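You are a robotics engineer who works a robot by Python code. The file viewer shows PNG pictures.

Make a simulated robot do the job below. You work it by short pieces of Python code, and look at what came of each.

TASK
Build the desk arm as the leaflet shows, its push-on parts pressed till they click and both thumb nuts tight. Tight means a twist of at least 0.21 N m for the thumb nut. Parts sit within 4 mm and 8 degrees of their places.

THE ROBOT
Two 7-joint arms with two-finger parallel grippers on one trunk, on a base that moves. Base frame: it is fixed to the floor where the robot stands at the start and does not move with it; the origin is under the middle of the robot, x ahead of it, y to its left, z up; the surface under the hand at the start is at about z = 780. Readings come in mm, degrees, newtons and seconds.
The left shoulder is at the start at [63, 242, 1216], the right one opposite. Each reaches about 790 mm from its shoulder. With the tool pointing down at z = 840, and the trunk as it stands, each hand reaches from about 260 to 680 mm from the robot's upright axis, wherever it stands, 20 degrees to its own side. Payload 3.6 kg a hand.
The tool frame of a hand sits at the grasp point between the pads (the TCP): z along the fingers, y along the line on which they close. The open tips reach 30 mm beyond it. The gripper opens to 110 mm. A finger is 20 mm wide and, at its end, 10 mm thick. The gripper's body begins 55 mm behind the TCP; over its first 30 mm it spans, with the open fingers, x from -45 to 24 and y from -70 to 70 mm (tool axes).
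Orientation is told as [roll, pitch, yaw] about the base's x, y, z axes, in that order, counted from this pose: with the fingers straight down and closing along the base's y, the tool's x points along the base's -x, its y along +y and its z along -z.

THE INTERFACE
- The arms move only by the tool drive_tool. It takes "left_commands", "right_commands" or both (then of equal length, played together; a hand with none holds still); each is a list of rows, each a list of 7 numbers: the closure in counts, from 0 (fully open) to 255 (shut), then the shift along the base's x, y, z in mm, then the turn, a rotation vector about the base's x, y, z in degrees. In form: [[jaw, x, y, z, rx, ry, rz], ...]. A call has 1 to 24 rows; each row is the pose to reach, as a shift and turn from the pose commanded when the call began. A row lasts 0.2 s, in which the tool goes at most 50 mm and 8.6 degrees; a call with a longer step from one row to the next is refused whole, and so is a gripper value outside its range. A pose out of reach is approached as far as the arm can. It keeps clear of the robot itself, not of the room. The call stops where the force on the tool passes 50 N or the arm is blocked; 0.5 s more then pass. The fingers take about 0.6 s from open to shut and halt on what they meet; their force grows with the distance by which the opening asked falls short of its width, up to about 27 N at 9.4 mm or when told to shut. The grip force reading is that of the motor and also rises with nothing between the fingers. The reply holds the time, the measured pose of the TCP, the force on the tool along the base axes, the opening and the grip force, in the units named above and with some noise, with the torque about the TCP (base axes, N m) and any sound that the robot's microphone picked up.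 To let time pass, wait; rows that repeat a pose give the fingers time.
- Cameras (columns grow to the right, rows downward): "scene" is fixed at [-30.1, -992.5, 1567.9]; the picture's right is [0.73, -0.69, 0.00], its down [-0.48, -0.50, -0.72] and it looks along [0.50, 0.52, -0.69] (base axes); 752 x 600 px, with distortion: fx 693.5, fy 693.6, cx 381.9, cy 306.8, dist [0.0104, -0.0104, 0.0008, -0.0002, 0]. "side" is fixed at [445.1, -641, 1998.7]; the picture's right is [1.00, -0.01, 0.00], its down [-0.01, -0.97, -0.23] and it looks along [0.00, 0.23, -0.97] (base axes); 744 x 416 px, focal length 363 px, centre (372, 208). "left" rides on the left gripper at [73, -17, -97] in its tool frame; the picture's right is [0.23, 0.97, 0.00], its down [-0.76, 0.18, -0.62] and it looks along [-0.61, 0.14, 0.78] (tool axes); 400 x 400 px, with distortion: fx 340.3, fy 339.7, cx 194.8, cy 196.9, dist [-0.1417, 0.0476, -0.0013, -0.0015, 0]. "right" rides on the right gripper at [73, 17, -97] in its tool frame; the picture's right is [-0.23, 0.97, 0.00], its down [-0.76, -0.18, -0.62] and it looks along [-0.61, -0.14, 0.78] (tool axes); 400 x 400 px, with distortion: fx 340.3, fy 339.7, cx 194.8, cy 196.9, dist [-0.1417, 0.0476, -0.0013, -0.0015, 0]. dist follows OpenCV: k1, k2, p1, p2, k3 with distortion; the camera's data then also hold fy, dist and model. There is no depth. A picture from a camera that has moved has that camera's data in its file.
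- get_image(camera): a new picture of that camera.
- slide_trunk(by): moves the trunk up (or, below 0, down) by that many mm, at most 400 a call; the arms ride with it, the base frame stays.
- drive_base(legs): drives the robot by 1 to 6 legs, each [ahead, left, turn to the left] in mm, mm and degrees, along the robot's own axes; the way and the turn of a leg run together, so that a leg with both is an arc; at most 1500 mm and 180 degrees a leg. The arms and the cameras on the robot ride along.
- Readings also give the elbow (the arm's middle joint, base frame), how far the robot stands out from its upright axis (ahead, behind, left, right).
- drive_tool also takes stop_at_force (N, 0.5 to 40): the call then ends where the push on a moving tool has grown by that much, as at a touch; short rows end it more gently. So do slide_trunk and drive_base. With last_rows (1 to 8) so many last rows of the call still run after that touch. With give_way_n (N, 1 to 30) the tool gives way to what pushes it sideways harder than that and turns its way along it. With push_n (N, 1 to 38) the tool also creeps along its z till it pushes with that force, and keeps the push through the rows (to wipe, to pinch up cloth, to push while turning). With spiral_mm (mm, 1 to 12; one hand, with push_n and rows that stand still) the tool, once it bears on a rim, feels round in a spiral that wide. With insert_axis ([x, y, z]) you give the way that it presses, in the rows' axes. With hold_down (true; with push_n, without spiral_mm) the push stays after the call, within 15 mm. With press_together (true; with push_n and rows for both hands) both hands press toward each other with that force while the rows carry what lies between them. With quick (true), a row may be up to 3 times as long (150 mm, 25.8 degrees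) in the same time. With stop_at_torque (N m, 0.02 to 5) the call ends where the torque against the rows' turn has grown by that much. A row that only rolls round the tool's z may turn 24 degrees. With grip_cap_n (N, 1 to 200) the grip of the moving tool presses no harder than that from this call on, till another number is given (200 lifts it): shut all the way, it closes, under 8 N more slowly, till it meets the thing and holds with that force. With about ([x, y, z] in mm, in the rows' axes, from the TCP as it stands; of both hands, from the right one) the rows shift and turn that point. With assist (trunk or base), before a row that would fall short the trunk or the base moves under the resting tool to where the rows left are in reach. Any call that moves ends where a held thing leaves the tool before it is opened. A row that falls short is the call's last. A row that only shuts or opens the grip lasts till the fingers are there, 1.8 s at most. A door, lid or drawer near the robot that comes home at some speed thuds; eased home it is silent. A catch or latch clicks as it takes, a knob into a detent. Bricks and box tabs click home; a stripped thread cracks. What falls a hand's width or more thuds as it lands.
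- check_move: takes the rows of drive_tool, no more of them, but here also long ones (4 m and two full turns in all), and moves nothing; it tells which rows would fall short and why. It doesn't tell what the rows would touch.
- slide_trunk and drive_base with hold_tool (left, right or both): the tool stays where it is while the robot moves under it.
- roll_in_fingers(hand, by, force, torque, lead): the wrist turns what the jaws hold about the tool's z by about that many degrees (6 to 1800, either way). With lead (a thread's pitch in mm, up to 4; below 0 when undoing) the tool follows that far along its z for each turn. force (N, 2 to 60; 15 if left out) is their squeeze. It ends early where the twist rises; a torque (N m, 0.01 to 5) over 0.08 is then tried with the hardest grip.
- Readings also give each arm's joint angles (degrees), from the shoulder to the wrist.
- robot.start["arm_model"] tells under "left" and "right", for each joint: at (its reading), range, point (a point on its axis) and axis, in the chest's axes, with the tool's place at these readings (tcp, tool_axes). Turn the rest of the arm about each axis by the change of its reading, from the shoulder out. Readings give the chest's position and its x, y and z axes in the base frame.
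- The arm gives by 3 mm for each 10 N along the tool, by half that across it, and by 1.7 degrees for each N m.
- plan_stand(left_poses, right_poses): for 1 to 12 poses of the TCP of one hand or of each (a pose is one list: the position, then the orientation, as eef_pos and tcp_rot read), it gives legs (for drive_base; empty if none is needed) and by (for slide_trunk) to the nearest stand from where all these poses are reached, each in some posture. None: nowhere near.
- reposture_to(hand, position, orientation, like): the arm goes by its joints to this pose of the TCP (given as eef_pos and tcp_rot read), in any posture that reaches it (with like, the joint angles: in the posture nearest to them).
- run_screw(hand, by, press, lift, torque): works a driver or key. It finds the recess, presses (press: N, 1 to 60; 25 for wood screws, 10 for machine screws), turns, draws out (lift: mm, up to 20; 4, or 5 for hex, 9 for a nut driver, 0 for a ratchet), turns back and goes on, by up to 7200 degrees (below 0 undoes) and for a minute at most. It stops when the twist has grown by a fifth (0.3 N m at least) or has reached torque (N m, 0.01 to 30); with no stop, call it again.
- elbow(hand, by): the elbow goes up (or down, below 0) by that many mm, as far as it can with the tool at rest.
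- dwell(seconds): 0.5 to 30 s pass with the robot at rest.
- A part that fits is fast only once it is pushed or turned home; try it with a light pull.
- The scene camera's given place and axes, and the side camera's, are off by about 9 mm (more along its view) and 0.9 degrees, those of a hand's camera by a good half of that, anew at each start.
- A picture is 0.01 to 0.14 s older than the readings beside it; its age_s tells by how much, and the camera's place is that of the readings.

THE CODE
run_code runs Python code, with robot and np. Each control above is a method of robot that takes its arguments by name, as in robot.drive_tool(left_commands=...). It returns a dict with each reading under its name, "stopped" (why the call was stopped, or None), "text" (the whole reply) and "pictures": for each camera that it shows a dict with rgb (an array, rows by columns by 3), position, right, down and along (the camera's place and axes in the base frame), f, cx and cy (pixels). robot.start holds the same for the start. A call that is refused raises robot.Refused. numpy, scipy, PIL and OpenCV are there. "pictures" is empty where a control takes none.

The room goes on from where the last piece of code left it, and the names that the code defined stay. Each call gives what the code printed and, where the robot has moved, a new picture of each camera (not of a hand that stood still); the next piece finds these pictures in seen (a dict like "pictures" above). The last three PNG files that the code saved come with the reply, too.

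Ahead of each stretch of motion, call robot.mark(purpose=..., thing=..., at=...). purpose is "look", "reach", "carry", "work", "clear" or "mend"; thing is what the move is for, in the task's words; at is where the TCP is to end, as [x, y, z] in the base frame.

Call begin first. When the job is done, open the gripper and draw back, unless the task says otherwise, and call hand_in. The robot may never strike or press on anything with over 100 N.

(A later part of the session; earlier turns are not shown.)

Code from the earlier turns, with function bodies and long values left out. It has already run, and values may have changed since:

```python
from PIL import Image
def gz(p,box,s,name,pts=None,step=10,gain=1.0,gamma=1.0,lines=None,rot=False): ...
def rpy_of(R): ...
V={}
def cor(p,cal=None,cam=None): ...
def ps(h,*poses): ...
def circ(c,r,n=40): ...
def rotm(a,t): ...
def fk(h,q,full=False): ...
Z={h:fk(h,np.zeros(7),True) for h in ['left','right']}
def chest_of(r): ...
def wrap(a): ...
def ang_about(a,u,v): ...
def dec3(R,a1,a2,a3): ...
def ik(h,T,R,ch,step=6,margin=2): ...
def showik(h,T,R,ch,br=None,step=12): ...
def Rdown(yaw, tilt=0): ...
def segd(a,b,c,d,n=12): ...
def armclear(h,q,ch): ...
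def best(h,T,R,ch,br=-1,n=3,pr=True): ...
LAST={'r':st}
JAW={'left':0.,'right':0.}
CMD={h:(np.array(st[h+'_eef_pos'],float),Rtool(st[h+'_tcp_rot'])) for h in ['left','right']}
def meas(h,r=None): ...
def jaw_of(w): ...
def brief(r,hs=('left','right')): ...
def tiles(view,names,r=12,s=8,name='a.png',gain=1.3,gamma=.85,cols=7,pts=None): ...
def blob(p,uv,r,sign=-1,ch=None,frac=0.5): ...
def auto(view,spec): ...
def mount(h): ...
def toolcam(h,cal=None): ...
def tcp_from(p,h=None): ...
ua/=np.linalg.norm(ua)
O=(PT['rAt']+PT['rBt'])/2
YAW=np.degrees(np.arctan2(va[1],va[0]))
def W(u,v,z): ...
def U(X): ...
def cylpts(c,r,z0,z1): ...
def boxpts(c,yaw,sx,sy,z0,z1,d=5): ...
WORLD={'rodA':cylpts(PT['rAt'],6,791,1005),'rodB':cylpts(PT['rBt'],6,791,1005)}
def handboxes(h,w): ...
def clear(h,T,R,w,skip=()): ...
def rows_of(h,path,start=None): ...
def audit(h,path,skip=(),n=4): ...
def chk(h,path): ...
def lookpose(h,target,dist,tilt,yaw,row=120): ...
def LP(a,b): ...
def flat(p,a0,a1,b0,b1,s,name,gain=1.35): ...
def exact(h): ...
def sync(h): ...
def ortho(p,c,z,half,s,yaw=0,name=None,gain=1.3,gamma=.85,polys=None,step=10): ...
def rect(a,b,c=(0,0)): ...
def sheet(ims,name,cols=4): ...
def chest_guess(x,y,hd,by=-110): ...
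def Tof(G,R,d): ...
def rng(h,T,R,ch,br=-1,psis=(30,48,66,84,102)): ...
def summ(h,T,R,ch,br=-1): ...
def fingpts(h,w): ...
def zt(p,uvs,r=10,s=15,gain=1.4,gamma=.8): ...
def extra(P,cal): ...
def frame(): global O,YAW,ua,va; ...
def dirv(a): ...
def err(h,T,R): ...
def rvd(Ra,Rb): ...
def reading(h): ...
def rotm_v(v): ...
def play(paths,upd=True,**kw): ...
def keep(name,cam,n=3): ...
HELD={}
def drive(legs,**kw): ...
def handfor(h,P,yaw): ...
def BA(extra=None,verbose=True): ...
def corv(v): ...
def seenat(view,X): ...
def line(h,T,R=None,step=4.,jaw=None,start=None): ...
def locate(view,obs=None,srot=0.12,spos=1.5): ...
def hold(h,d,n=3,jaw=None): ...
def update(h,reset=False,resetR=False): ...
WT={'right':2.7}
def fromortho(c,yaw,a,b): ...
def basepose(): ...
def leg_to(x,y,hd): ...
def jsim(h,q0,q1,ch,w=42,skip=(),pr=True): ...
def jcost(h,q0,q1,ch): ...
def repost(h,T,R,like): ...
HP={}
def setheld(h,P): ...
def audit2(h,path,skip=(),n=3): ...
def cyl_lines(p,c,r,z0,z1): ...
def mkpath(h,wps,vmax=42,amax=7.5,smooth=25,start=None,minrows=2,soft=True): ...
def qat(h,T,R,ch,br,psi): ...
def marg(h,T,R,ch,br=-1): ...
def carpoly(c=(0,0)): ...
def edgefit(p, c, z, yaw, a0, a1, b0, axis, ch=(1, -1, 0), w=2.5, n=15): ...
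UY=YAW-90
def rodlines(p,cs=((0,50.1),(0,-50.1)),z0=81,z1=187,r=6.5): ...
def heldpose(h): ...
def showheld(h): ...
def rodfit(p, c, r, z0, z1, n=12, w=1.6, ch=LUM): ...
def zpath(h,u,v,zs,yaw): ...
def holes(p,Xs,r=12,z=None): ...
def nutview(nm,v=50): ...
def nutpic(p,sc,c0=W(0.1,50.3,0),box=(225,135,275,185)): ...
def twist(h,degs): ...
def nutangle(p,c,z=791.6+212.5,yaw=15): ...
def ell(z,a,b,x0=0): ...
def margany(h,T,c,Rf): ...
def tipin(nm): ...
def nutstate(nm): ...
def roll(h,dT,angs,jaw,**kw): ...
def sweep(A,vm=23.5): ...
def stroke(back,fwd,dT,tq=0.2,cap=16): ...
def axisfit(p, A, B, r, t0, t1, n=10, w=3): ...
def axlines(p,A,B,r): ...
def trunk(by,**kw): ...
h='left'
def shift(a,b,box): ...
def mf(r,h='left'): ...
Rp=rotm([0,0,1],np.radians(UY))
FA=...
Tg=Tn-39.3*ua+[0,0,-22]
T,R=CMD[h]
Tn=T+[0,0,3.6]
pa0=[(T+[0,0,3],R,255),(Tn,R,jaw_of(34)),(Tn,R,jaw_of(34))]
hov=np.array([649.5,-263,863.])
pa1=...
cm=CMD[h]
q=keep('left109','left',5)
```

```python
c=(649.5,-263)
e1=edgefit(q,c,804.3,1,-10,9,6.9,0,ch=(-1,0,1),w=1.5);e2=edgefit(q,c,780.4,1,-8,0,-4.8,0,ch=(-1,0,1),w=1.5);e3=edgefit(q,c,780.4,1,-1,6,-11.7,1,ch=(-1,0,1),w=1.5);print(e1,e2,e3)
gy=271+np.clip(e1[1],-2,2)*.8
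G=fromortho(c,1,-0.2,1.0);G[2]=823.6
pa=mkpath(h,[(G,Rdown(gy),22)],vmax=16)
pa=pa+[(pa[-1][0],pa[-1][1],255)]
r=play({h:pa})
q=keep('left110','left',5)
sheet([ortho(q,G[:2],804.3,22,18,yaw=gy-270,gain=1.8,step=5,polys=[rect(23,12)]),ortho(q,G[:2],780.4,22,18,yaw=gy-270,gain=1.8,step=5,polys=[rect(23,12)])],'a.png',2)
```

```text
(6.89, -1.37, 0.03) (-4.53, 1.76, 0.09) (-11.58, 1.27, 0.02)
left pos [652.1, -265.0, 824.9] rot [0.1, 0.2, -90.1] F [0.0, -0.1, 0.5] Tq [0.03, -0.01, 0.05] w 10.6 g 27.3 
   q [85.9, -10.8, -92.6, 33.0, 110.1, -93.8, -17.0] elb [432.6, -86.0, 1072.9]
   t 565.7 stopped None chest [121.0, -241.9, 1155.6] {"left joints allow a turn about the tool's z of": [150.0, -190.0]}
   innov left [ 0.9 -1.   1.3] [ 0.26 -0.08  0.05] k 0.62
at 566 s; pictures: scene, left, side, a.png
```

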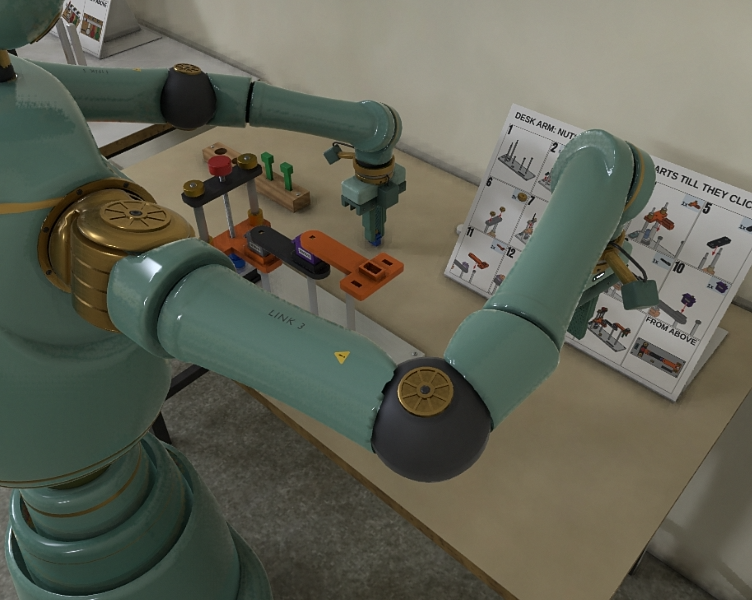

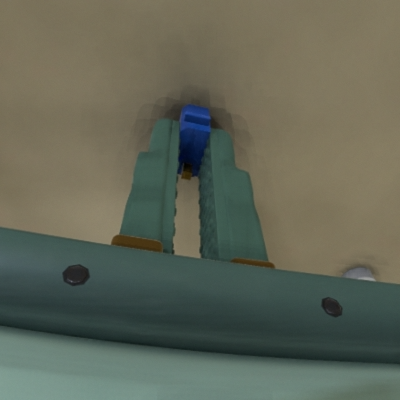

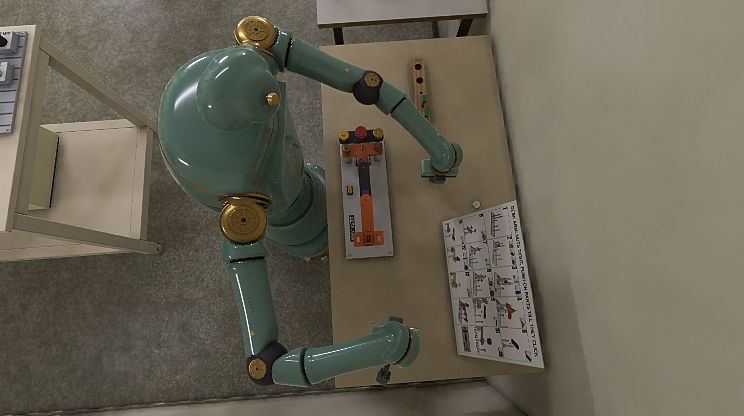

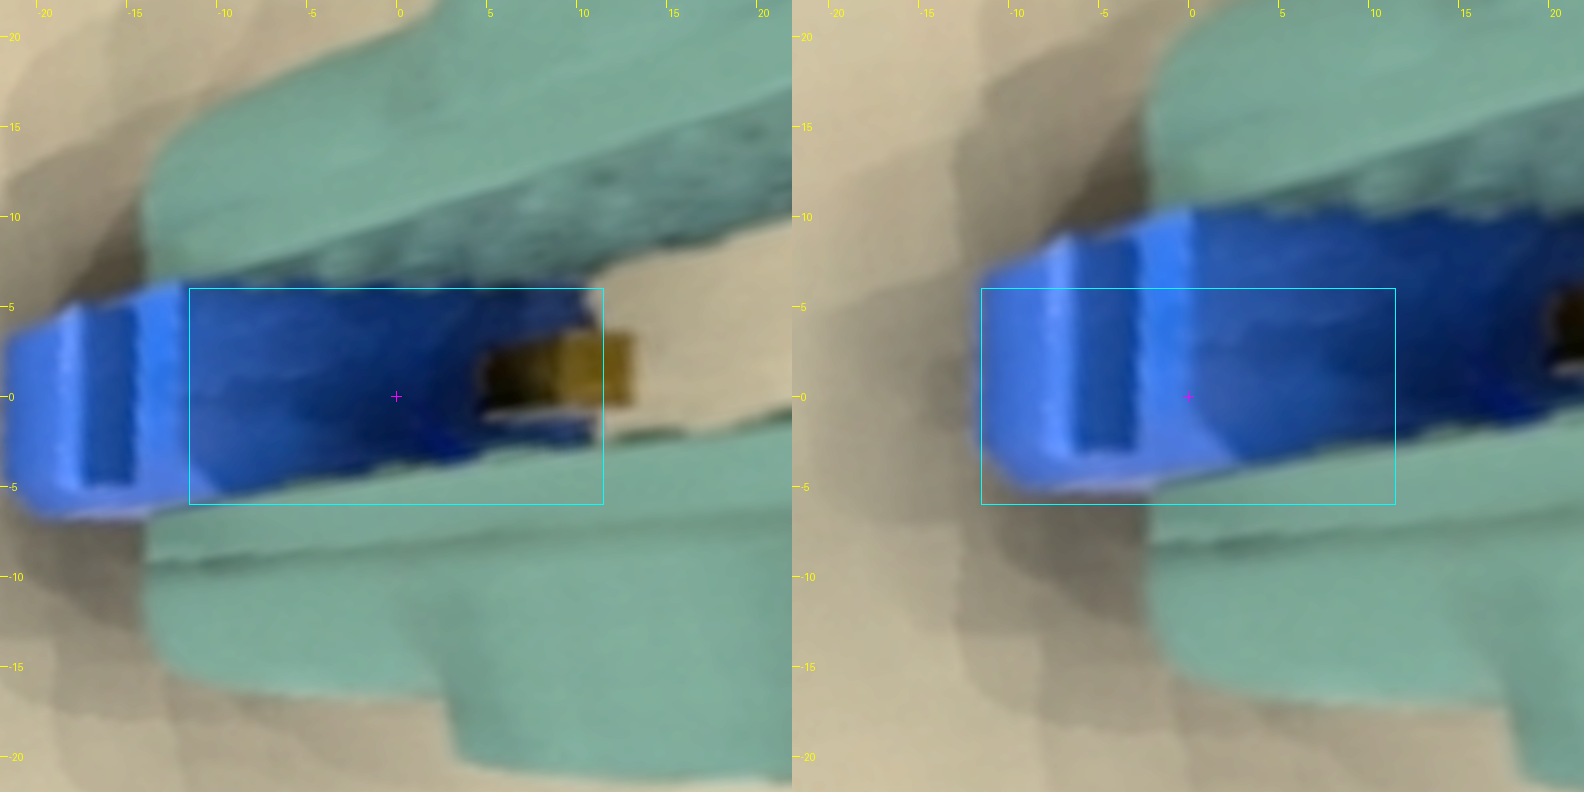

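```python
T,R=CMD[h]
P=fromortho(G,gy-270,-0.5,0.6);P[2]=780.4
Rp=rotm([0,0,1],np.radians(gy-360))
HELD[h]={'R':R.T@Rp,'p':R.T@(P-T)};print(HELD[h]['p'])
BL=np.vstack([boxpts((0,0),0,23,12,0,24,3),boxpts((0,0),0,23,12,-.01,0,3),boxpts((0,0),0,30,10,17,19,3),boxpts((6,0),0,4,4,24,32,2)])
setheld(h,BL);WT[h]=0.1;WORLD.pop('blue',None)
sc=cor(V['scene108']);sd=keep('side110','side',6)
sheet([ortho(sc,W(300,0,0)[:2],O[2]+188.6,50,8,yaw=YAW,gain=1.4),ortho(sd,W(300,0,0)[:2],O[2]+188.6,50,8,yaw=YAW,gain=1.6)],'a.png',2)
for F in[(90,-290,-25),(85,-300,-20),(80,-290,-28)]:
    ch2=chest_guess(*F,-60);print(F)
    for n,T_,y in[('blue',W(308,0,232),274),('blue hi',W(308,20,270),274),('g-',W(305,-29,232),274),('g- hi',W(305,-29,300),274),('g+',W(305,29,232),274),('green1',np.array([619,0,875.]),274),('green2',np.array([623,-53,875.]),274),('green1hi',np.array([619,0,915.]),274),('horn',np.array([793,-352,812.]),274),('hornpl',W(314,0,246),274)]:
        print('  ',n,marg(h,T_,Rdown(y),ch2),summ(h,T_,Rdown(y),ch2))
```

```text
[ 1.01  0.02 44.01]
(90, -290, -25)
   blue (29, 428) psi30..108 30:m5/c120 42:m15/c120 54:m21/c119 66:m26/c115 78:m28/c99 90:m29/c80
   blue hi (23, 442) psi36..108 42:m9/c120 54:m15/c120 66:m20/c117 78:m22/c107 90:m22/c90
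   g- (27, 417) psi30..108 30:m6/c120 42:m16/c120 54:m22/c119 66:m25/c115 78:m27/c99 90:m26/c80
   g- hi (17, 432) psi42..108 42:m5/c120 54:m11/c120 66:m15/c119 78:m17/c112 90:m16/c96
   g+ (29, 435) psi30..108 30:m5/c120 42:m14/c120 54:m21/c119 66:m25/c115 78:m28/c100 90:m29/c81
   green1 (30, 377) psi24..108 30:m20/c120 42:m29/c120 54:m30/c120 66:m30/c120 78:m30/c120 90:m30/c120
   green2 (28, 370) psi24..108 30:m15/c120 42:m25/c120 54:m28/c120 66:m28/c120 78:m8/c120 78:m17/c120 90:m28/c120
   green1hi (28, 370) psi24..108 30:m16/c120 42:m24/c120 54:m28/c120 66:m28/c120 78:m28/c120 90:m17/c120 90:m20/c120
   horn (5, 599) psi42..108 42:m7/c36 54:m18/c34 66:m21/c31 78:m21/c26 90:m21/c21
   hornpl (26, 436) psi30..108 30:m3/c120 42:m12/c120 54:m19/c119 66:m23/c116 78:m26/c102 90:m27/c83
(85, -300, -20)
   blue (25, 441) psi30..108 30:m4/c132 42:m14/c131 54:m20/c128 66:m23/c121 78:m24/c103 90:m24/c82
   blue hi (23, 455) psi36..108 42:m8/c132 54:m14/c130 66:m19/c125 78:m22/c112 90:m23/c93
   g- (23, 429) psi30..108 30:m5/c133 42:m15/c132 54:m20/c129 66:m22/c121 78:m23/c104 90:m22/c81
   g- hi (17, 444) psi42..108 42:m4/c132 54:m11/c132 66:m15/c128 78:m17/c119 90:m17/c100
   g+ (27, 450) psi30..108 30:m3/c132 42:m13/c131 54:m20/c128 66:m25/c121 78:m27/c104 90:m27/c83
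   green1 (35, 396) psi24..108 30:m16/c133 42:m26/c133 54:m35/c133 66:m35/c133 78:m26/c132 90:m35/c132
   green2 (33, 390) psi24..108 30:m11/c133 42:m21/c133 54:m30/c133 66:m20/c133 78:m33/c132 90:m33/c132
   green1hi (33, 389) psi24..108 30:m13/c133 42:m23/c133 54:m32/c133 66:m33/c133 78:m33/c133 90:m33/c132
   horn (-1, 620) none
   hornpl (24, 449) psi36..108 42:m11/c132 54:m18/c129 66:m23/c122 78:m24/c106 90:m23/c86
(80, -290, -28)
   blue (29, 420) psi30..108 30:m6/c116 42:m15/c116 54:m22/c116 66:m26/c112 78:m28/c98 90:m29/c79
   blue hi (22, 433) psi36..108 42:m9/c116 54:m15/c116 66:m20/c114 78:m22/c105 90:m22/c89
   g- (29, 408) psi30..108 30:m7/c116 42:m16/c116 54:m23/c116 66:m26/c112 78:m28/c98 90:m28/c79
   g- hi (17, 424) psi42..108 42:m5/c116 54:m11/c116 66:m15/c116 78:m17/c111 90:m16/c95
   g+ (29, 427) psi30..108 30:m6/c116 42:m15/c116 54:m21/c116 66:m26/c112 78:m28/c98 90:m29/c80
   green1 (31, 381) psi24..108 30:m21/c117 42:m30/c116 54:m31/c116 66:m31/c116 78:m31/c116 90:m9/c116 90:m24/c117
   green2 (29, 372) psi24..108 30:m18/c117 42:m27/c117 54:m29/c117 66:m29/c116 78:m29/c116 90:m29/c117
   green1hi (27, 373) psi24..108 30:m17/c116 42:m25/c116 54:m29/c116 66:m29/c116 78:m29/c116 90:m29/c116 90:m9/c117
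   horn (10, 596) psi36..108 42:m8/c41 54:m20/c38 66:m26/c35 78:m26/c29 90:m26/c22
   hornpl (26, 428) psi30..108 30:m4/c116 42:m13/c116 54:m19/c116 66:m24/c113 78:m26/c101 90:m26/c82
at 566 s; pictures: a.png
```

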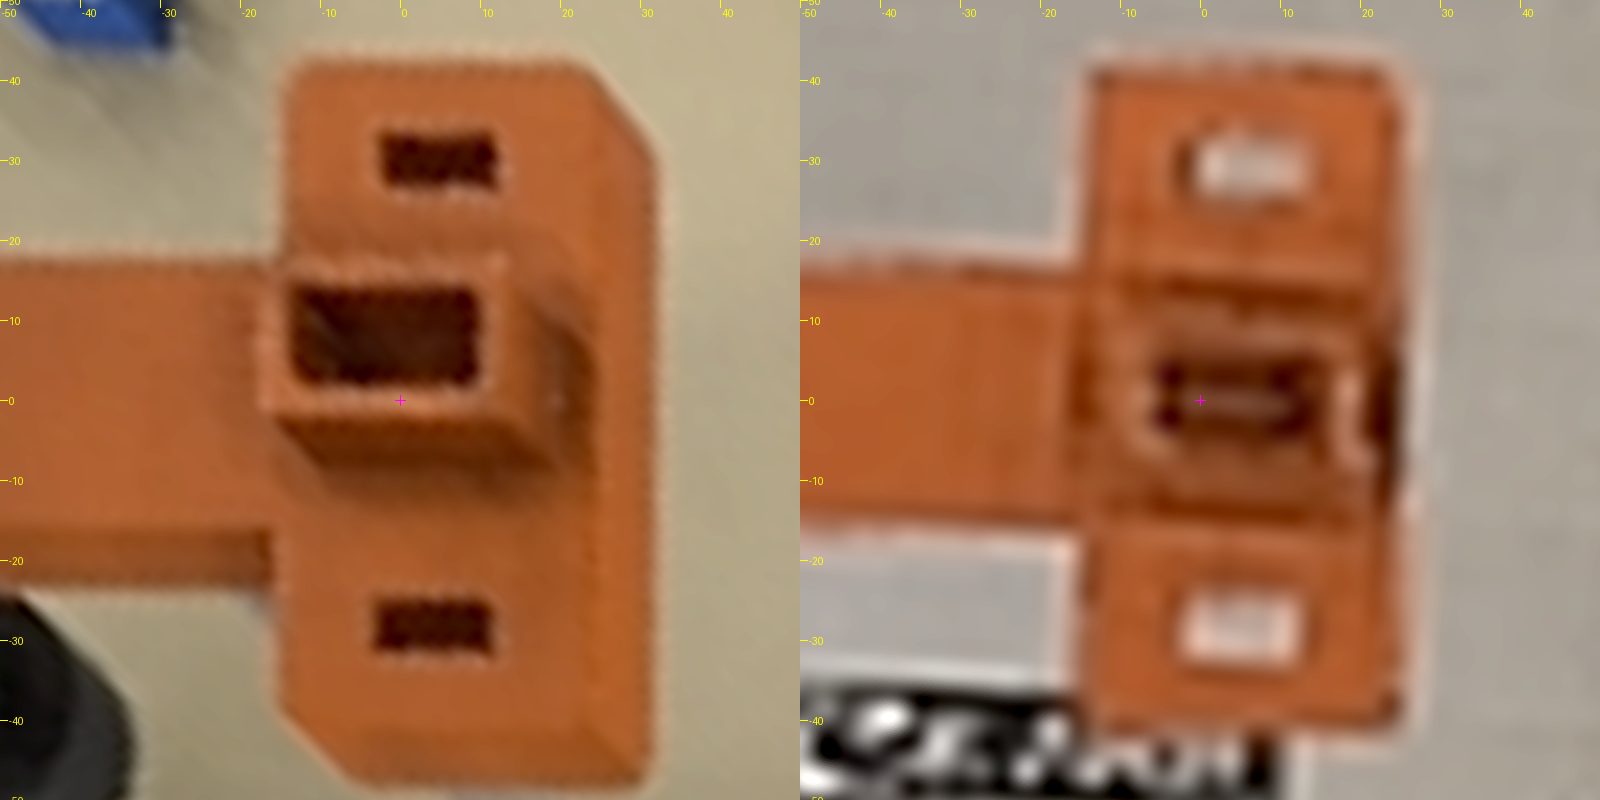

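```python
for F in[(90,-290,-25),(90,-290,-30),(90,-260,-30),(90,-260,-35),(90,-320,-30),(90,-230,-35),(85,-290,-35)]:
    for by in(-60,):
        ch2=chest_guess(*F,by);Rz=rotm([0,0,1],np.radians(F[2]))
        print(F,by,'shoulder',(ch2[0]+ch2[1]@Z['left'][2][1]).round(0),'right hand',(Rz@np.array([432,-501,0])+[F[0],F[1],0]).round(0))
        for n,T_,y in[('g- hi',W(305,-29,300),274),('green2',np.array([623,-53,875.]),274),('horn',np.array([793,-352,812.]),274)]:
            print('  ',n,marg(h,T_,Rdown(y),ch2),summ(h,T_,Rdown(y),ch2))
```

```text
(90, -290, -25) -60 shoulder [ 268. -106. 1155.] right hand [ 270. -927.    0.]
   g- hi (17, 432) psi42..108 42:m5/c120 54:m11/c120 66:m15/c119 78:m17/c112 90:m16/c96
   green2 (28, 370) psi24..108 30:m15/c120 42:m25/c120 54:m28/c120 66:m28/c120 78:m8/c120 78:m17/c120 90:m28/c120
   horn (5, 599) psi42..108 42:m7/c36 54:m18/c34 66:m21/c31 78:m21/c26 90:m21/c21
(90, -290, -30) -60 shoulder [ 283. -122. 1155.] right hand [ 214. -940.    0.]
   g- hi (16, 413) psi36..108 42:m6/c107 54:m12/c107 66:m15/c107 78:m17/c105 90:m15/c91
   green2 (26, 358) psi24..108 30:m19/c107 42:m26/c107 54:m26/c107 66:m26/c107 78:m26/c107 90:m26/c107
   horn (25, 579) psi42..108 42:m7/c59 54:m19/c55 66:m32/c50 78:m41/c43 90:m41/c32
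(90, -260, -30) -60 shoulder [ 283.  -92. 1155.] right hand [ 214. -910.    0.]
   g- hi (17, 440) psi42..108 42:m5/c121 54:m11/c121 66:m15/c119 78:m17/c111 90:m17/c95
   green2 (24, 353) psi24..108 30:m17/c121 42:m24/c121 54:m24/c121 66:m24/c121 78:m24/c121 90:m24/c121
   horn (15, 592) psi36..108 42:m8/c53 54:m20/c50 66:m31/c45 78:m31/c38 90:m31/c30
(90, -260, -35) -60 shoulder [ 297. -110. 1155.] right hand [ 157. -918.    0.]
   g- hi (17, 421) psi42..108 42:m6/c108 54:m12/c108 66:m15/c108 78:m17/c103 90:m16/c91
   green2 (22, 342) psi24..108 30:m20/c108 42:m22/c108 54:m22/c108 66:m22/c108 78:m22/c108 90:m13/c108 90:m18/c108
   horn (30, 572) psi42..108 42:m6/c68 54:m19/c64 66:m32/c59 78:m45/c52 90:m46/c41
(90, -320, -30) -60 shoulder [ 283. -152. 1155.] right hand [ 214. -970.    0.]
   g- hi (16, 386) psi36..102 42:m7/c98 54:m12/c98 66:m15/c98 78:m16/c98 90:m14/c89
   green2 (27, 365) psi24..108 30:m21/c98 42:m27/c98 54:m27/c98 66:m27/c98 78:m27/c98 90:m13/c98 90:m20/c98
   horn (32, 568) psi42..108 42:m6/c61 54:m19/c56 66:m32/c49 78:m46/c41 90:m48/c31
(90, -230, -35) -60 shoulder [ 297.  -80. 1155.] right hand [ 157. -888.    0.]
   g- hi (18, 448) psi42..108 42:m4/c123 54:m11/c123 66:m15/c121 78:m17/c110 90:m17/c96
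   green2 (21, 339) psi24..108 30:m18/c123 42:m21/c123 54:m21/c123 66:m21/c123 78:m21/c123 90:m21/c123
   horn (20, 586) psi42..108 42:m8/c66 54:m20/c62 66:m33/c57 78:m36/c50 90:m36/c41
(85, -290, -35) -60 shoulder [ 292. -140. 1155.] right hand [ 152. -948.    0.]
   g- hi (16, 394) psi36..108 42:m7/c98 54:m12/c98 66:m15/c98 78:m16/c98 90:m15/c88
   green2 (23, 353) psi24..108 30:m22/c98 42:m25/c98 54:m25/c98 66:m25/c98 78:m25/c98 90:m20/c98 90:m12/c98
   horn (34, 565) psi42..108 42:m5/c65 54:m18/c60 66:m32/c54 78:m46/c46 90:m50/c36
at 566 s; pictures: none, as the robot has not moved
```

```python
Tp=np.array([520,-235,1062.])
pa=mkpath(h,[(T+[-3,0,45],None,None),(np.array([570,-245,1000.]),Rdown(295),None),(Tp,Rdown(308),None)],vmax=42,smooth=22)
audit2(h,pa,n=3);chk(h,pa)
robot.mark(purpose='carry',thing='blue servo',at=handfor(h,W(305,0.7,188.6),UY)[0].round(1).tolist())
r=play({h:pa})
if not r['stopped']:
    lg=leg_to(85,-262,-34);print(lg)
    r=drive([lg]);LAST['r']=r
    print(r['stopped']);showheld(h)
    q=keep('left111','left',4)
    ortho(q,W(300,0,0)[:2],O[2]+188.6,50,9,yaw=YAW,gain=1.4,name='a.png')
```

```text
left 11 rows; clearance [('table', (22.1, 'tip-1', 0)), ('nutB', (58.7, 'tip-1', 10)), ('top', (59.3, 'tip-1', 8)), ('stB', (67.1, 'tip-1', 10))]
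   held [('top', (49.9, 10)), ('nutB', (51.6, 10)), ('rodB', (61.4, 10))]
check: every row is in reach
left pos [520.9, -235.5, 1061.2] rot [0.2, -0.3, -52.2] F [0.4, 0.2, 0.1] Tq [0.03, 0.0, -0.01] w 10.6 g 27.0 
   q [120.6, 12.9, -97.3, 92.8, 142.4, -104.5, 58.8] elb [433.0, 40.1, 1260.0]
   t 568.2 stopped None chest [120.8, -241.9, 1155.8] {"left joints allow a turn about the tool's z of": [270.0, -140.0]}
   innov left [ 0.4  0.5 -1.1] [-0.14 -0.28 -0.07] k 0.62
[34.6, -10.7, -34.1]
left pos [474.7, -512.5, 1060.4] rot [0.1, -0.2, -85.9] F [-0.5, 0.4, 0.3] Tq [0.02, -0.03, 0.01] w 10.6 g 26.8 
   q [120.6, 12.9, -97.3, 92.8, 142.4, -104.5, 58.8] elb [554.3, -233.5, 1259.6]
right pos [168.6, -918.3, 1019.5] rot [0.4, 0.0, 50.1] F [-0.5, 0.6, -0.6] Tq [0.0, 0.03, -0.03] w 44.5 g 0.1 
   q [82.7, 81.8, -59.9, 97.8, 136.1, -129.6, -21.7] elb [-88.2, -802.9, 1144.0]
   t 570.3 stopped None chest [139.2, -297.8, 1156.4] {}
[88.9, -262.9, -33.6] [522.0, 323.0, 342.0, 608.0]
None
held at [324.7   43.35 224.26] yaw err 0.07 tilt(u,v) deg [-0.38 -0.08]
at 570 s; pictures: scene, right, left, side, a.png
```

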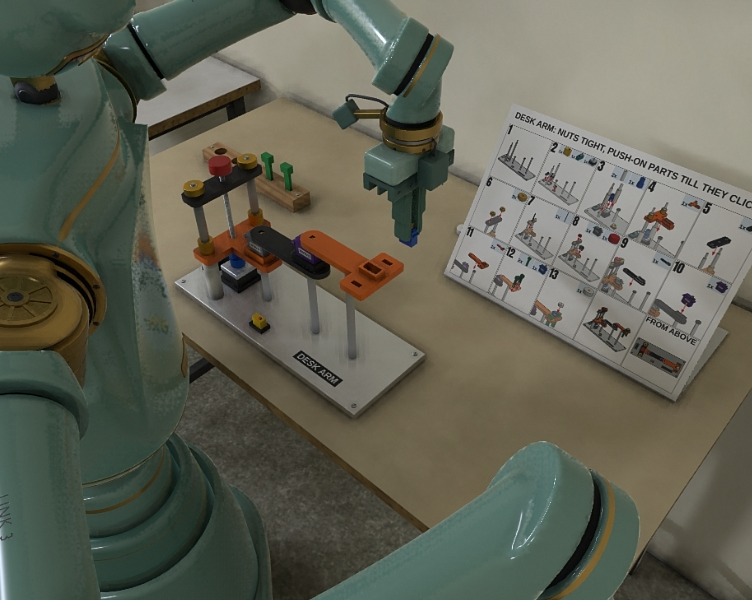

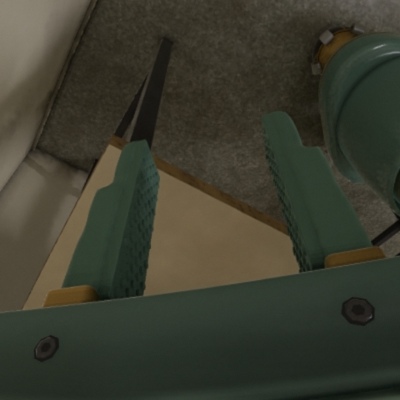

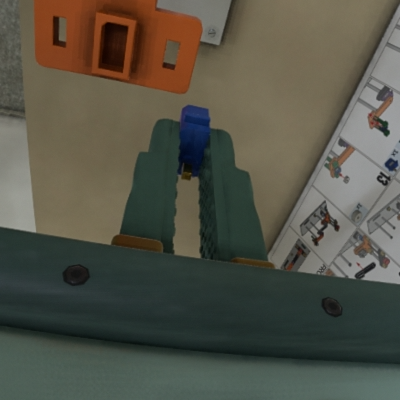

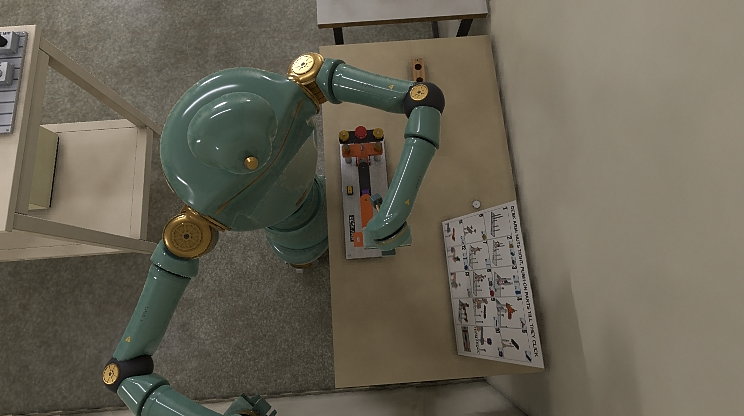

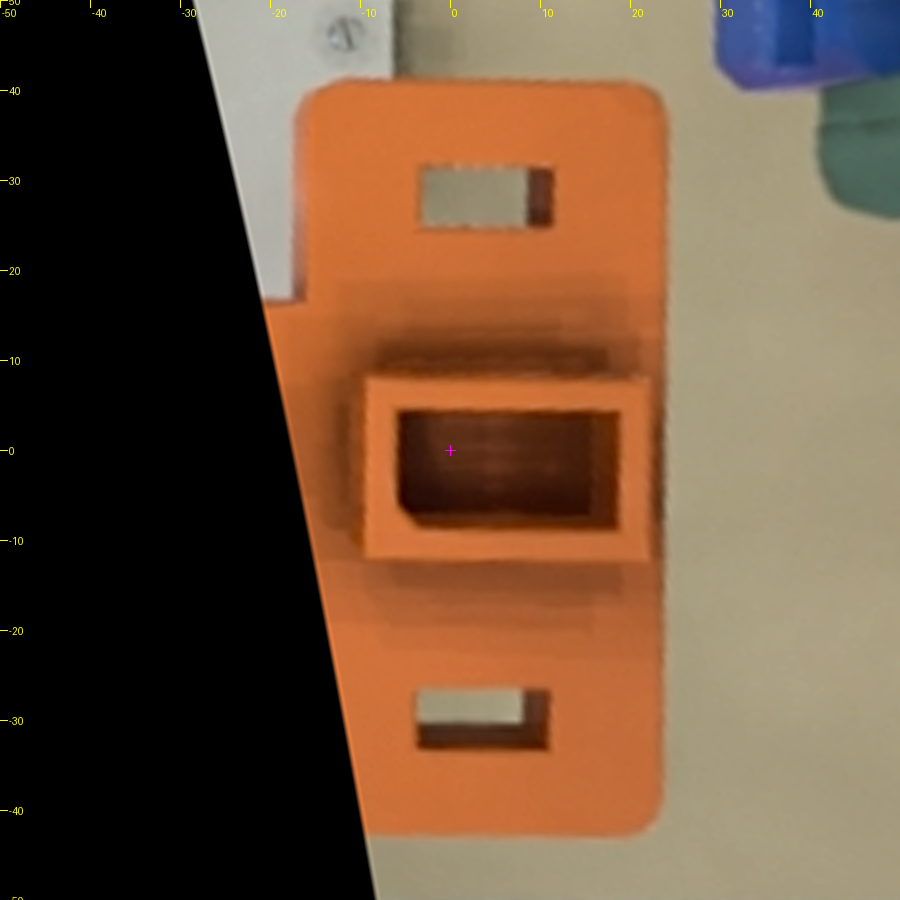

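```python
bu,bv,by_=303.9,-0.8,UY-0.35
WORLD['fa']=FA@rotm([0,0,1],np.radians(by_)).T+W(193,0,178.6)
Th,Rh=handfor(h,W(bu,bv,202),by_)
pa=mkpath(h,[(Th+[4,-2,10],Rh,None),(Th,Rh,None)],vmax=16,smooth=6)
audit2(h,pa,n=2)
r=play({h:pa});showheld(h)
q=keep('left112','left',6)
P,_=heldpose(h)
sheet([ortho(q,W(bu,bv,0)[:2],O[2]+197.8,22,18,yaw=YAW,gain=1.6,step=5,polys=[rect(23.6,12.6),rect(30.2,19.2)]),ortho(q,W(bu,bv,0)[:2],P[2],22,18,yaw=YAW,gain=1.6,step=5,polys=[rect(23,12,U(P)[:2]-[bu,bv])])],'a.png',2)
ortho(q,W(bu,bv,0)[:2],O[2]+188.6,45,10,yaw=YAW,gain=1.4,name='b.png',step=5,polys=[rect(14.9,6.9,(0.18,29)),rect(14.9,6.9,(-.18,-29))])
```

```text
left 8 rows; clearance [('fa', (17.4, 'tip1', 7)), ('p3', (45.2, 'tip1', 7)), ('purple', (97.4, 'tip-1', 7)), ('ua', (102.2, 'tip-1', 7))]
   held [('fa', (3.4, 7)), ('p3', (32.2, 7))]
left pos [427.9, -495.8, 1039.7] rot [-0.1, 0.1, -86.3] F [-0.6, 1.0, -0.7] Tq [0.04, 0.01, 0.05] w 10.6 g 27.4 
   q [120.5, 12.5, -98.0, 102.8, 139.3, -99.2, 65.4] elb [555.2, -237.1, 1257.9]
   t 572.3 stopped None chest [138.9, -297.9, 1156.4] {"left joints allow a turn about the tool's z of": [280.0, -140.0]}
   innov left [-0.5 -0.   1.4] [-0.03  0.16  0.04] k 0.72
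held at [303.9   -1.23 202.98] yaw err -0.32 tilt(u,v) deg [-0.01  0.11]
at 572 s; pictures: scene, left, side, a.png, b.png
```

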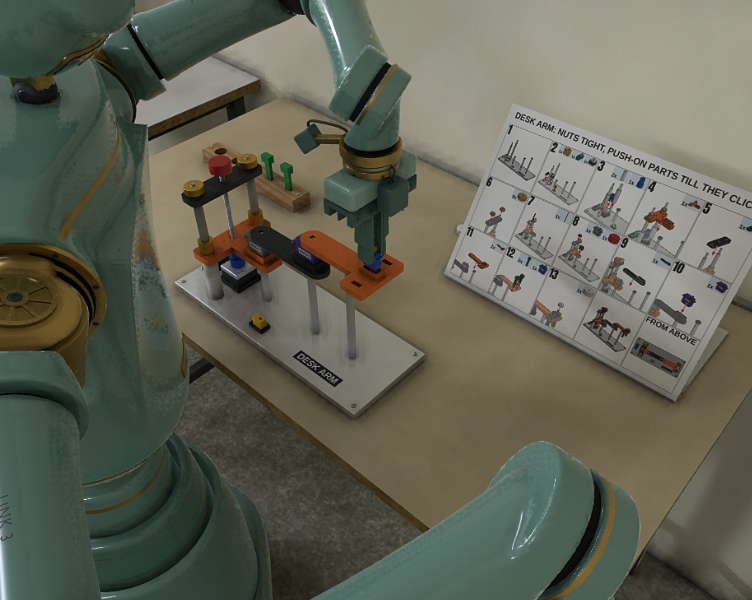

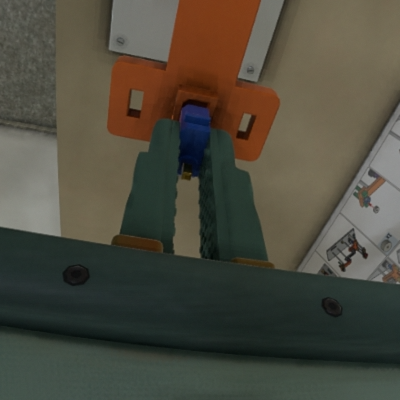

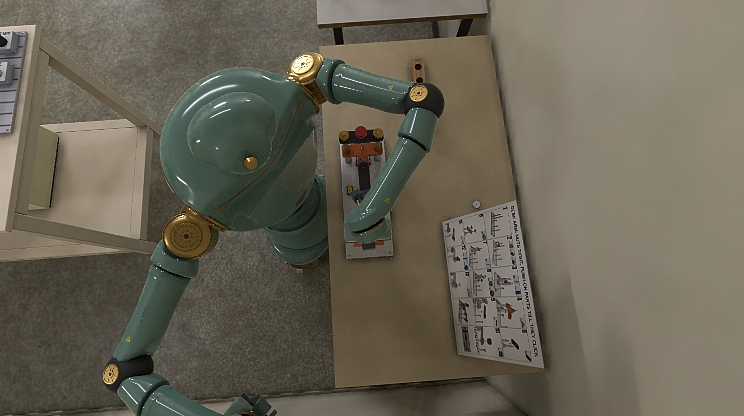

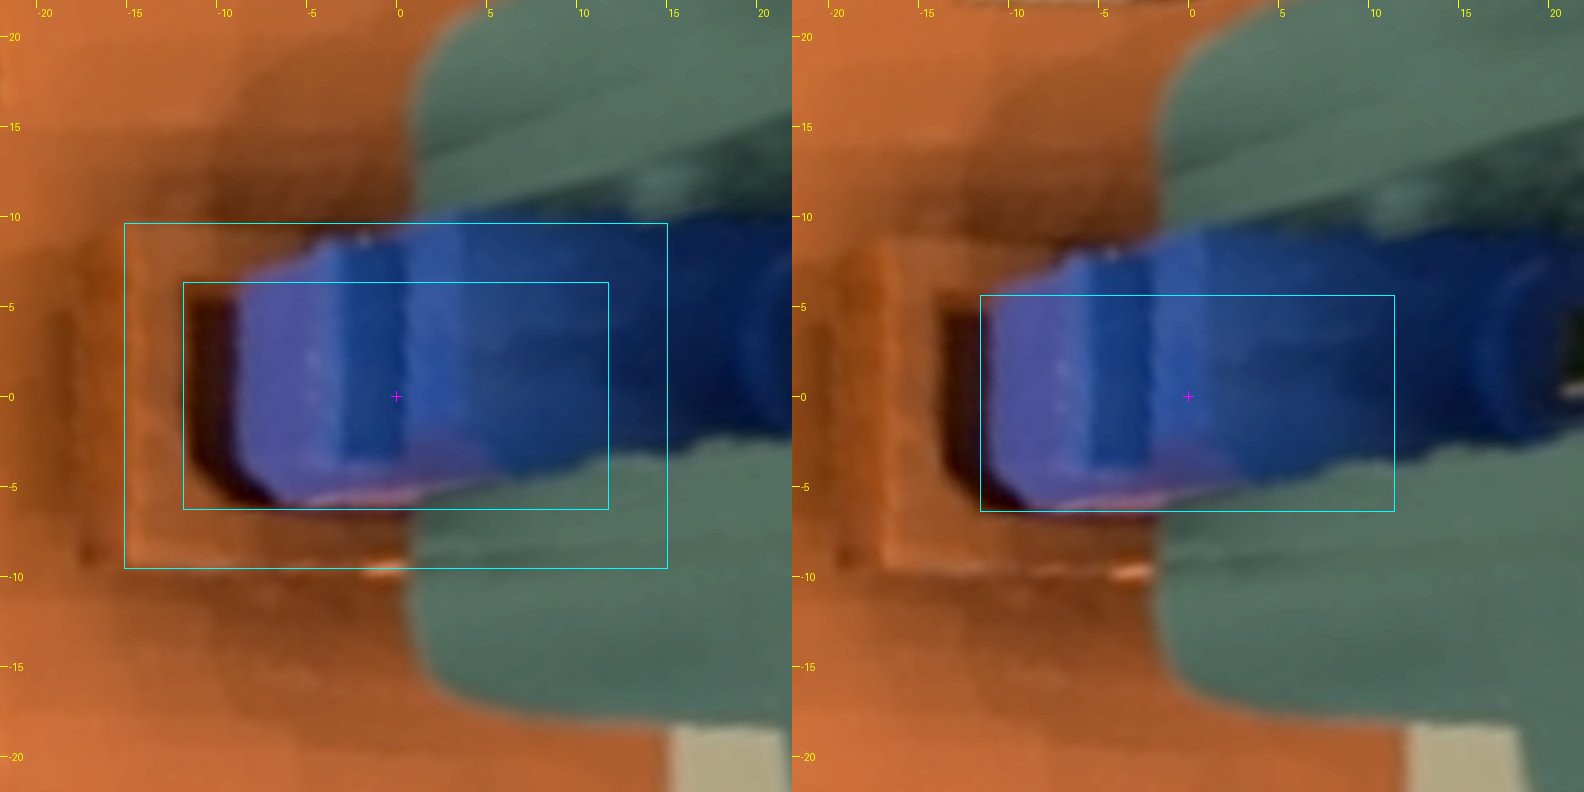

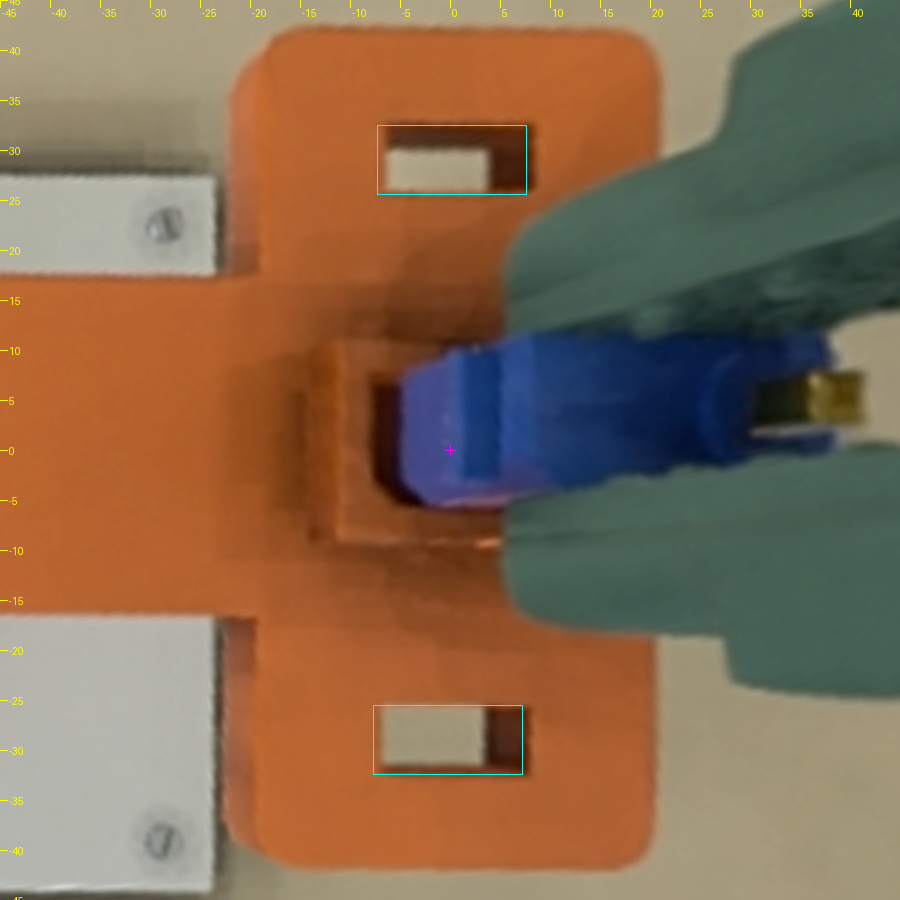

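```python
bu,bv=304.3,-0.75
robot.mark(purpose='work',thing='blue servo',at=handfor(h,W(bu,bv,188.6),by_)[0].round(1).tolist())
r=play({h:zpath(h,bu,bv,[200.5,198.5,197,195.7,194.2,192.5,191],by_)},stop_at_force=4,upd=False);showheld(h)
if not r['stopped']:
    r=play({h:zpath(h,bu,bv,[189.9,188.9,188,187.2,187.2,187.2],by_)},upd=False)
q=keep('left113','left',5)
gz(keep('scene113','scene',4),(230,190,420,320),8,'b.png',gain=1.6,gamma=.8)
```

```text
left pos [428.7, -496.5, 1027.1] rot [-0.1, 0.1, -86.3] F [-0.7, 0.1, 0.1] Tq [0.01, 0.02, -0.01] w 10.6 g 27.3 
   q [119.1, 12.4, -98.6, 103.0, 137.3, -98.3, 65.3] elb [556.1, -239.3, 1247.6]
   t 574.0 stopped None chest [139.0, -297.9, 1156.4] {"left joints allow a turn about the tool's z of": [280.0, -140.0]}
held at [304.3   -0.75 191.  ] yaw err -0.35 tilt(u,v) deg [ 0. -0.]
left pos [429.6, -495.8, 1024.9] rot [-0.2, 0.2, -86.3] F [-0.2, 2.1, 9.7] Tq [0.16, 0.08, 0.02] w 10.6 g 27.7 
   q [118.9, 12.4, -98.7, 102.9, 137.2, -98.2, 65.2] elb [556.7, -238.3, 1247.8]
   t 575.3 stopped None chest [137.6, -296.6, 1155.6] {'left_mean force': [0.17, 1.48, 8.49], 'right_mean force': [0.13, 0.2, -0.11], "left joints allow a turn about the tool's z of": [280.0, -140.0], 'heard': 'snap'}
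at 575 s; pictures: scene, left, side, b.png
```

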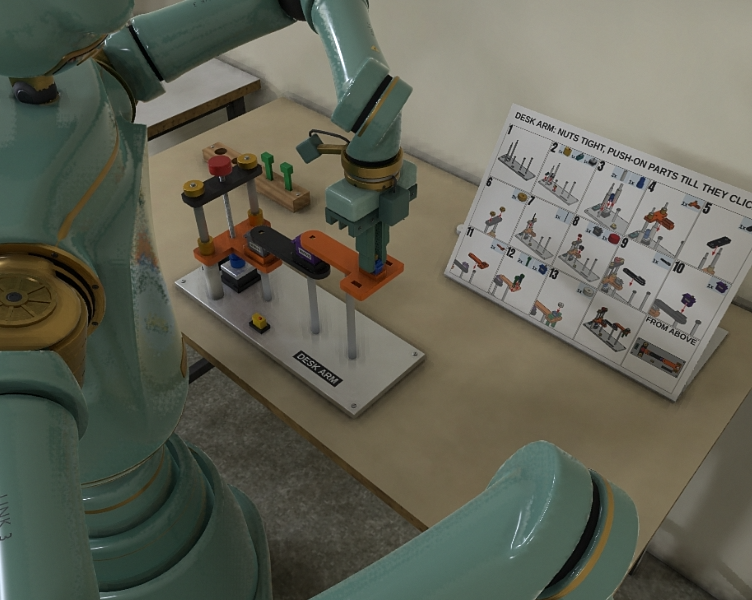

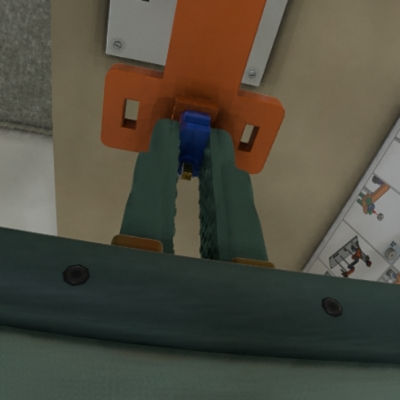

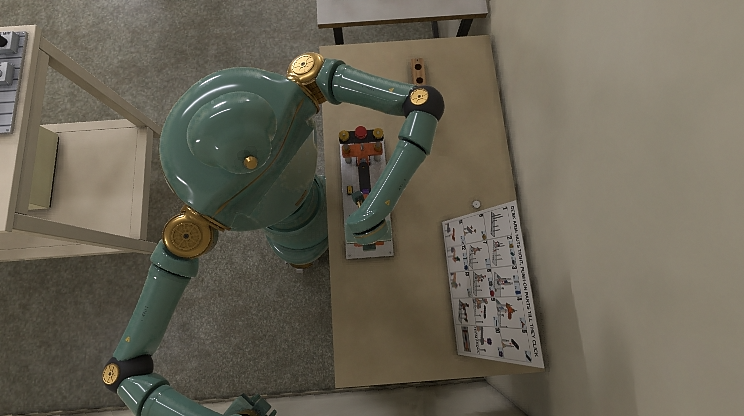

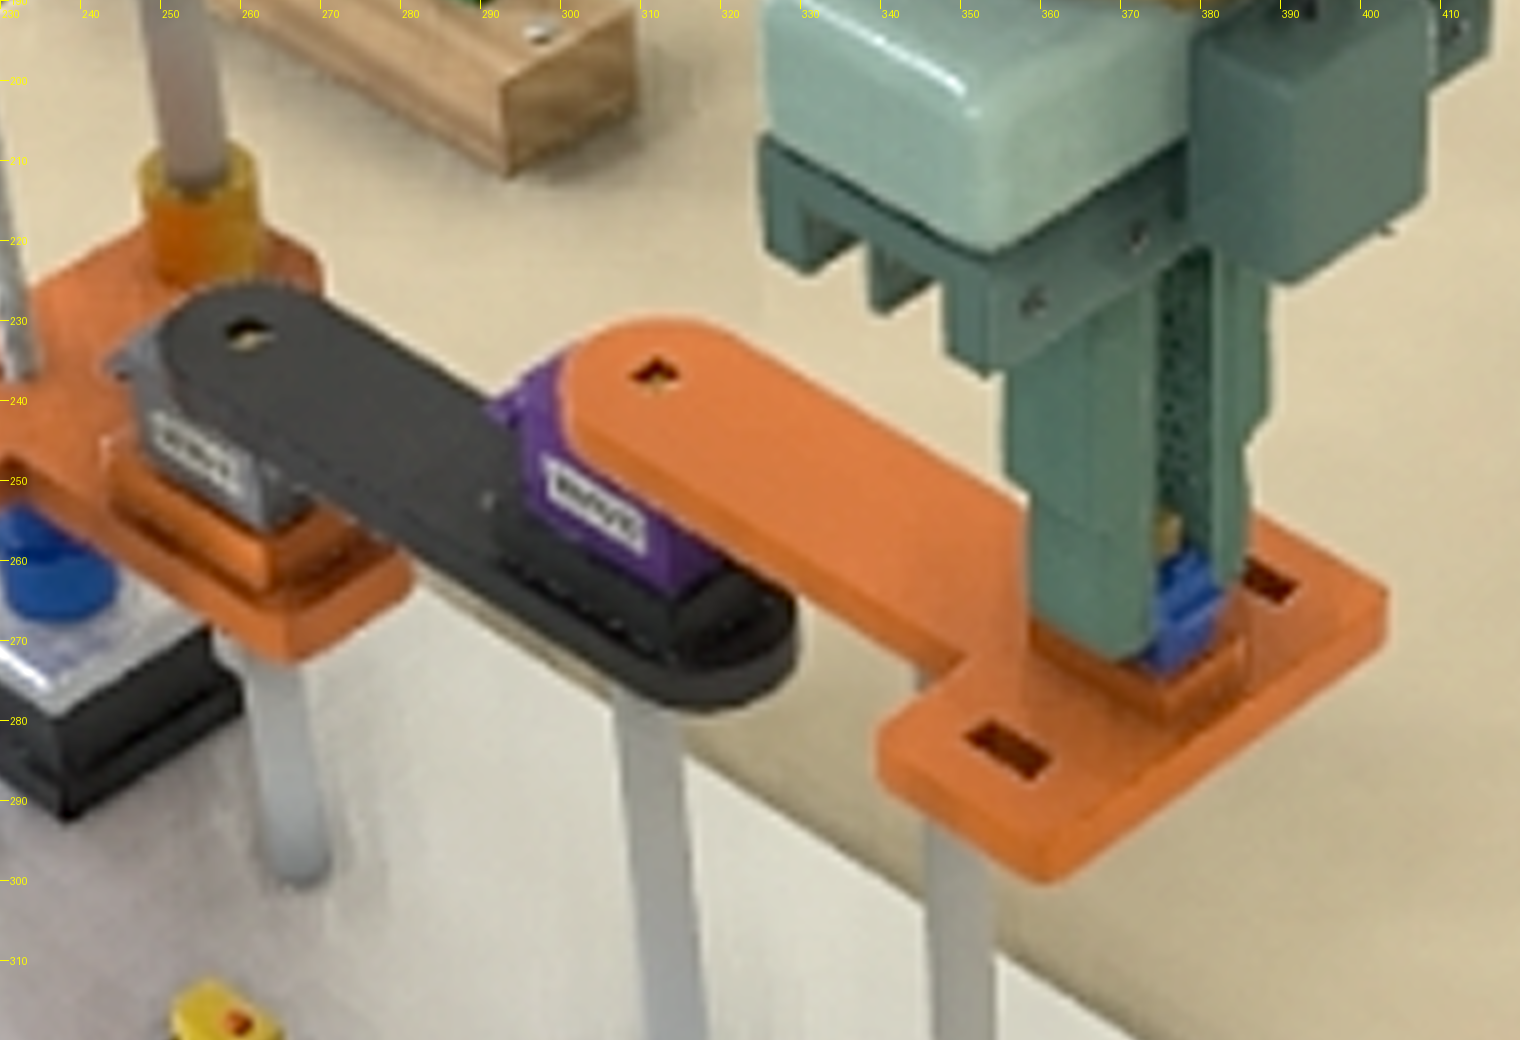

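```python
T,R=CMD[h];Tn=T+[0,0,2.6]
pa0=[(T+[0,0,2.2],R,255),(Tn,R,jaw_of(22)),(Tn,R,jaw_of(22))]
WORLD['blue']=BL@rotm([0,0,1],np.radians(by_)).T+W(304.6,-0.7,188.6)
HELD.pop(h);HP.pop(h);WT[h]=0
JAW[h]=jaw_of(22)
hov=np.array([623,-53,903.])
pa1=mkpath(h,[(Tn+[0,0,38],None,22),(np.array([500,-440,1066.]),None,24),(np.array([600,-230,1000.]),Rdown(274),26),(np.array([622,-80,925.]),None,26),(hov,Rdown(274),26)],vmax=45,smooth=18,start=(Tn,R))
cm=CMD[h];CMD[h]=(Tn,R);audit(h,pa1,n=6);CMD[h]=cm;JAW[h]=255
chk(h,pa0+pa1)
robot.mark(purpose='clear',thing='blue servo',at=(Tn+[0,0,38]).round(1).tolist())
r=play({h:pa0},upd=False)
robot.mark(purpose='reach',thing='green finger',at=[623,-53,877])
r=play({h:pa1})
q=keep('left114','left',5)
sheet([ortho(q,(623,-53),855,25,16,yaw=4,gain=1.6,step=5),ortho(q,(623,-53),808.9,25,16,yaw=4,gain=1.6,step=5)],'a.png',2)
gz(keep('scene114','scene',6),(245,135,325,215),12,'b.png',gain=1.5,gamma=.8)
```

```text
left 17 rows; clearance [('blue', (4.6, 'tip-1', 0)), ('fa', (13.5, 'tip-1', 0)), ('green2', (19.3, 'tip1', 16)), ('green1', (37.4, 'tip-1', 16)), ('p3', (43.0, 'tip-1', 0)), ('rack', (66.0, 'tip-1', 16))]
check: every row is in reach
left pos [429.4, -496.2, 1022.8] rot [0.2, -0.2, -86.3] F [-1.2, -0.3, -0.1] Tq [0.0, -0.01, 0.02] w 21.9 g 0.0 
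   q [118.9, 12.4, -98.8, 103.4, 136.5, -97.9, 65.5] elb [556.9, -239.6, 1248.4]
   t 576.2 stopped None chest [138.0, -297.1, 1155.5] {"left joints allow a turn about the tool's z of": [280.0, -140.0]}
left pos [622.7, -52.8, 903.1] rot [0.3, -0.2, -85.9] F [-0.1, 0.1, -0.1] Tq [-0.03, 0.0, -0.01] w 25.8 g 0.0 
   q [103.8, 99.8, -105.2, 121.8, 112.3, -96.2, -0.4] elb [441.9, 166.4, 1143.8]
   t 580.3 stopped None chest [138.0, -296.8, 1155.5] {"left joints allow a turn about the tool's z of": [170.0, -170.0]}
   innov left [ 0.3  1.1 -0.6] [-0.17 -0.24  0.18] k 0.63
at 580 s; pictures: scene, left, side, a.png, b.png
```

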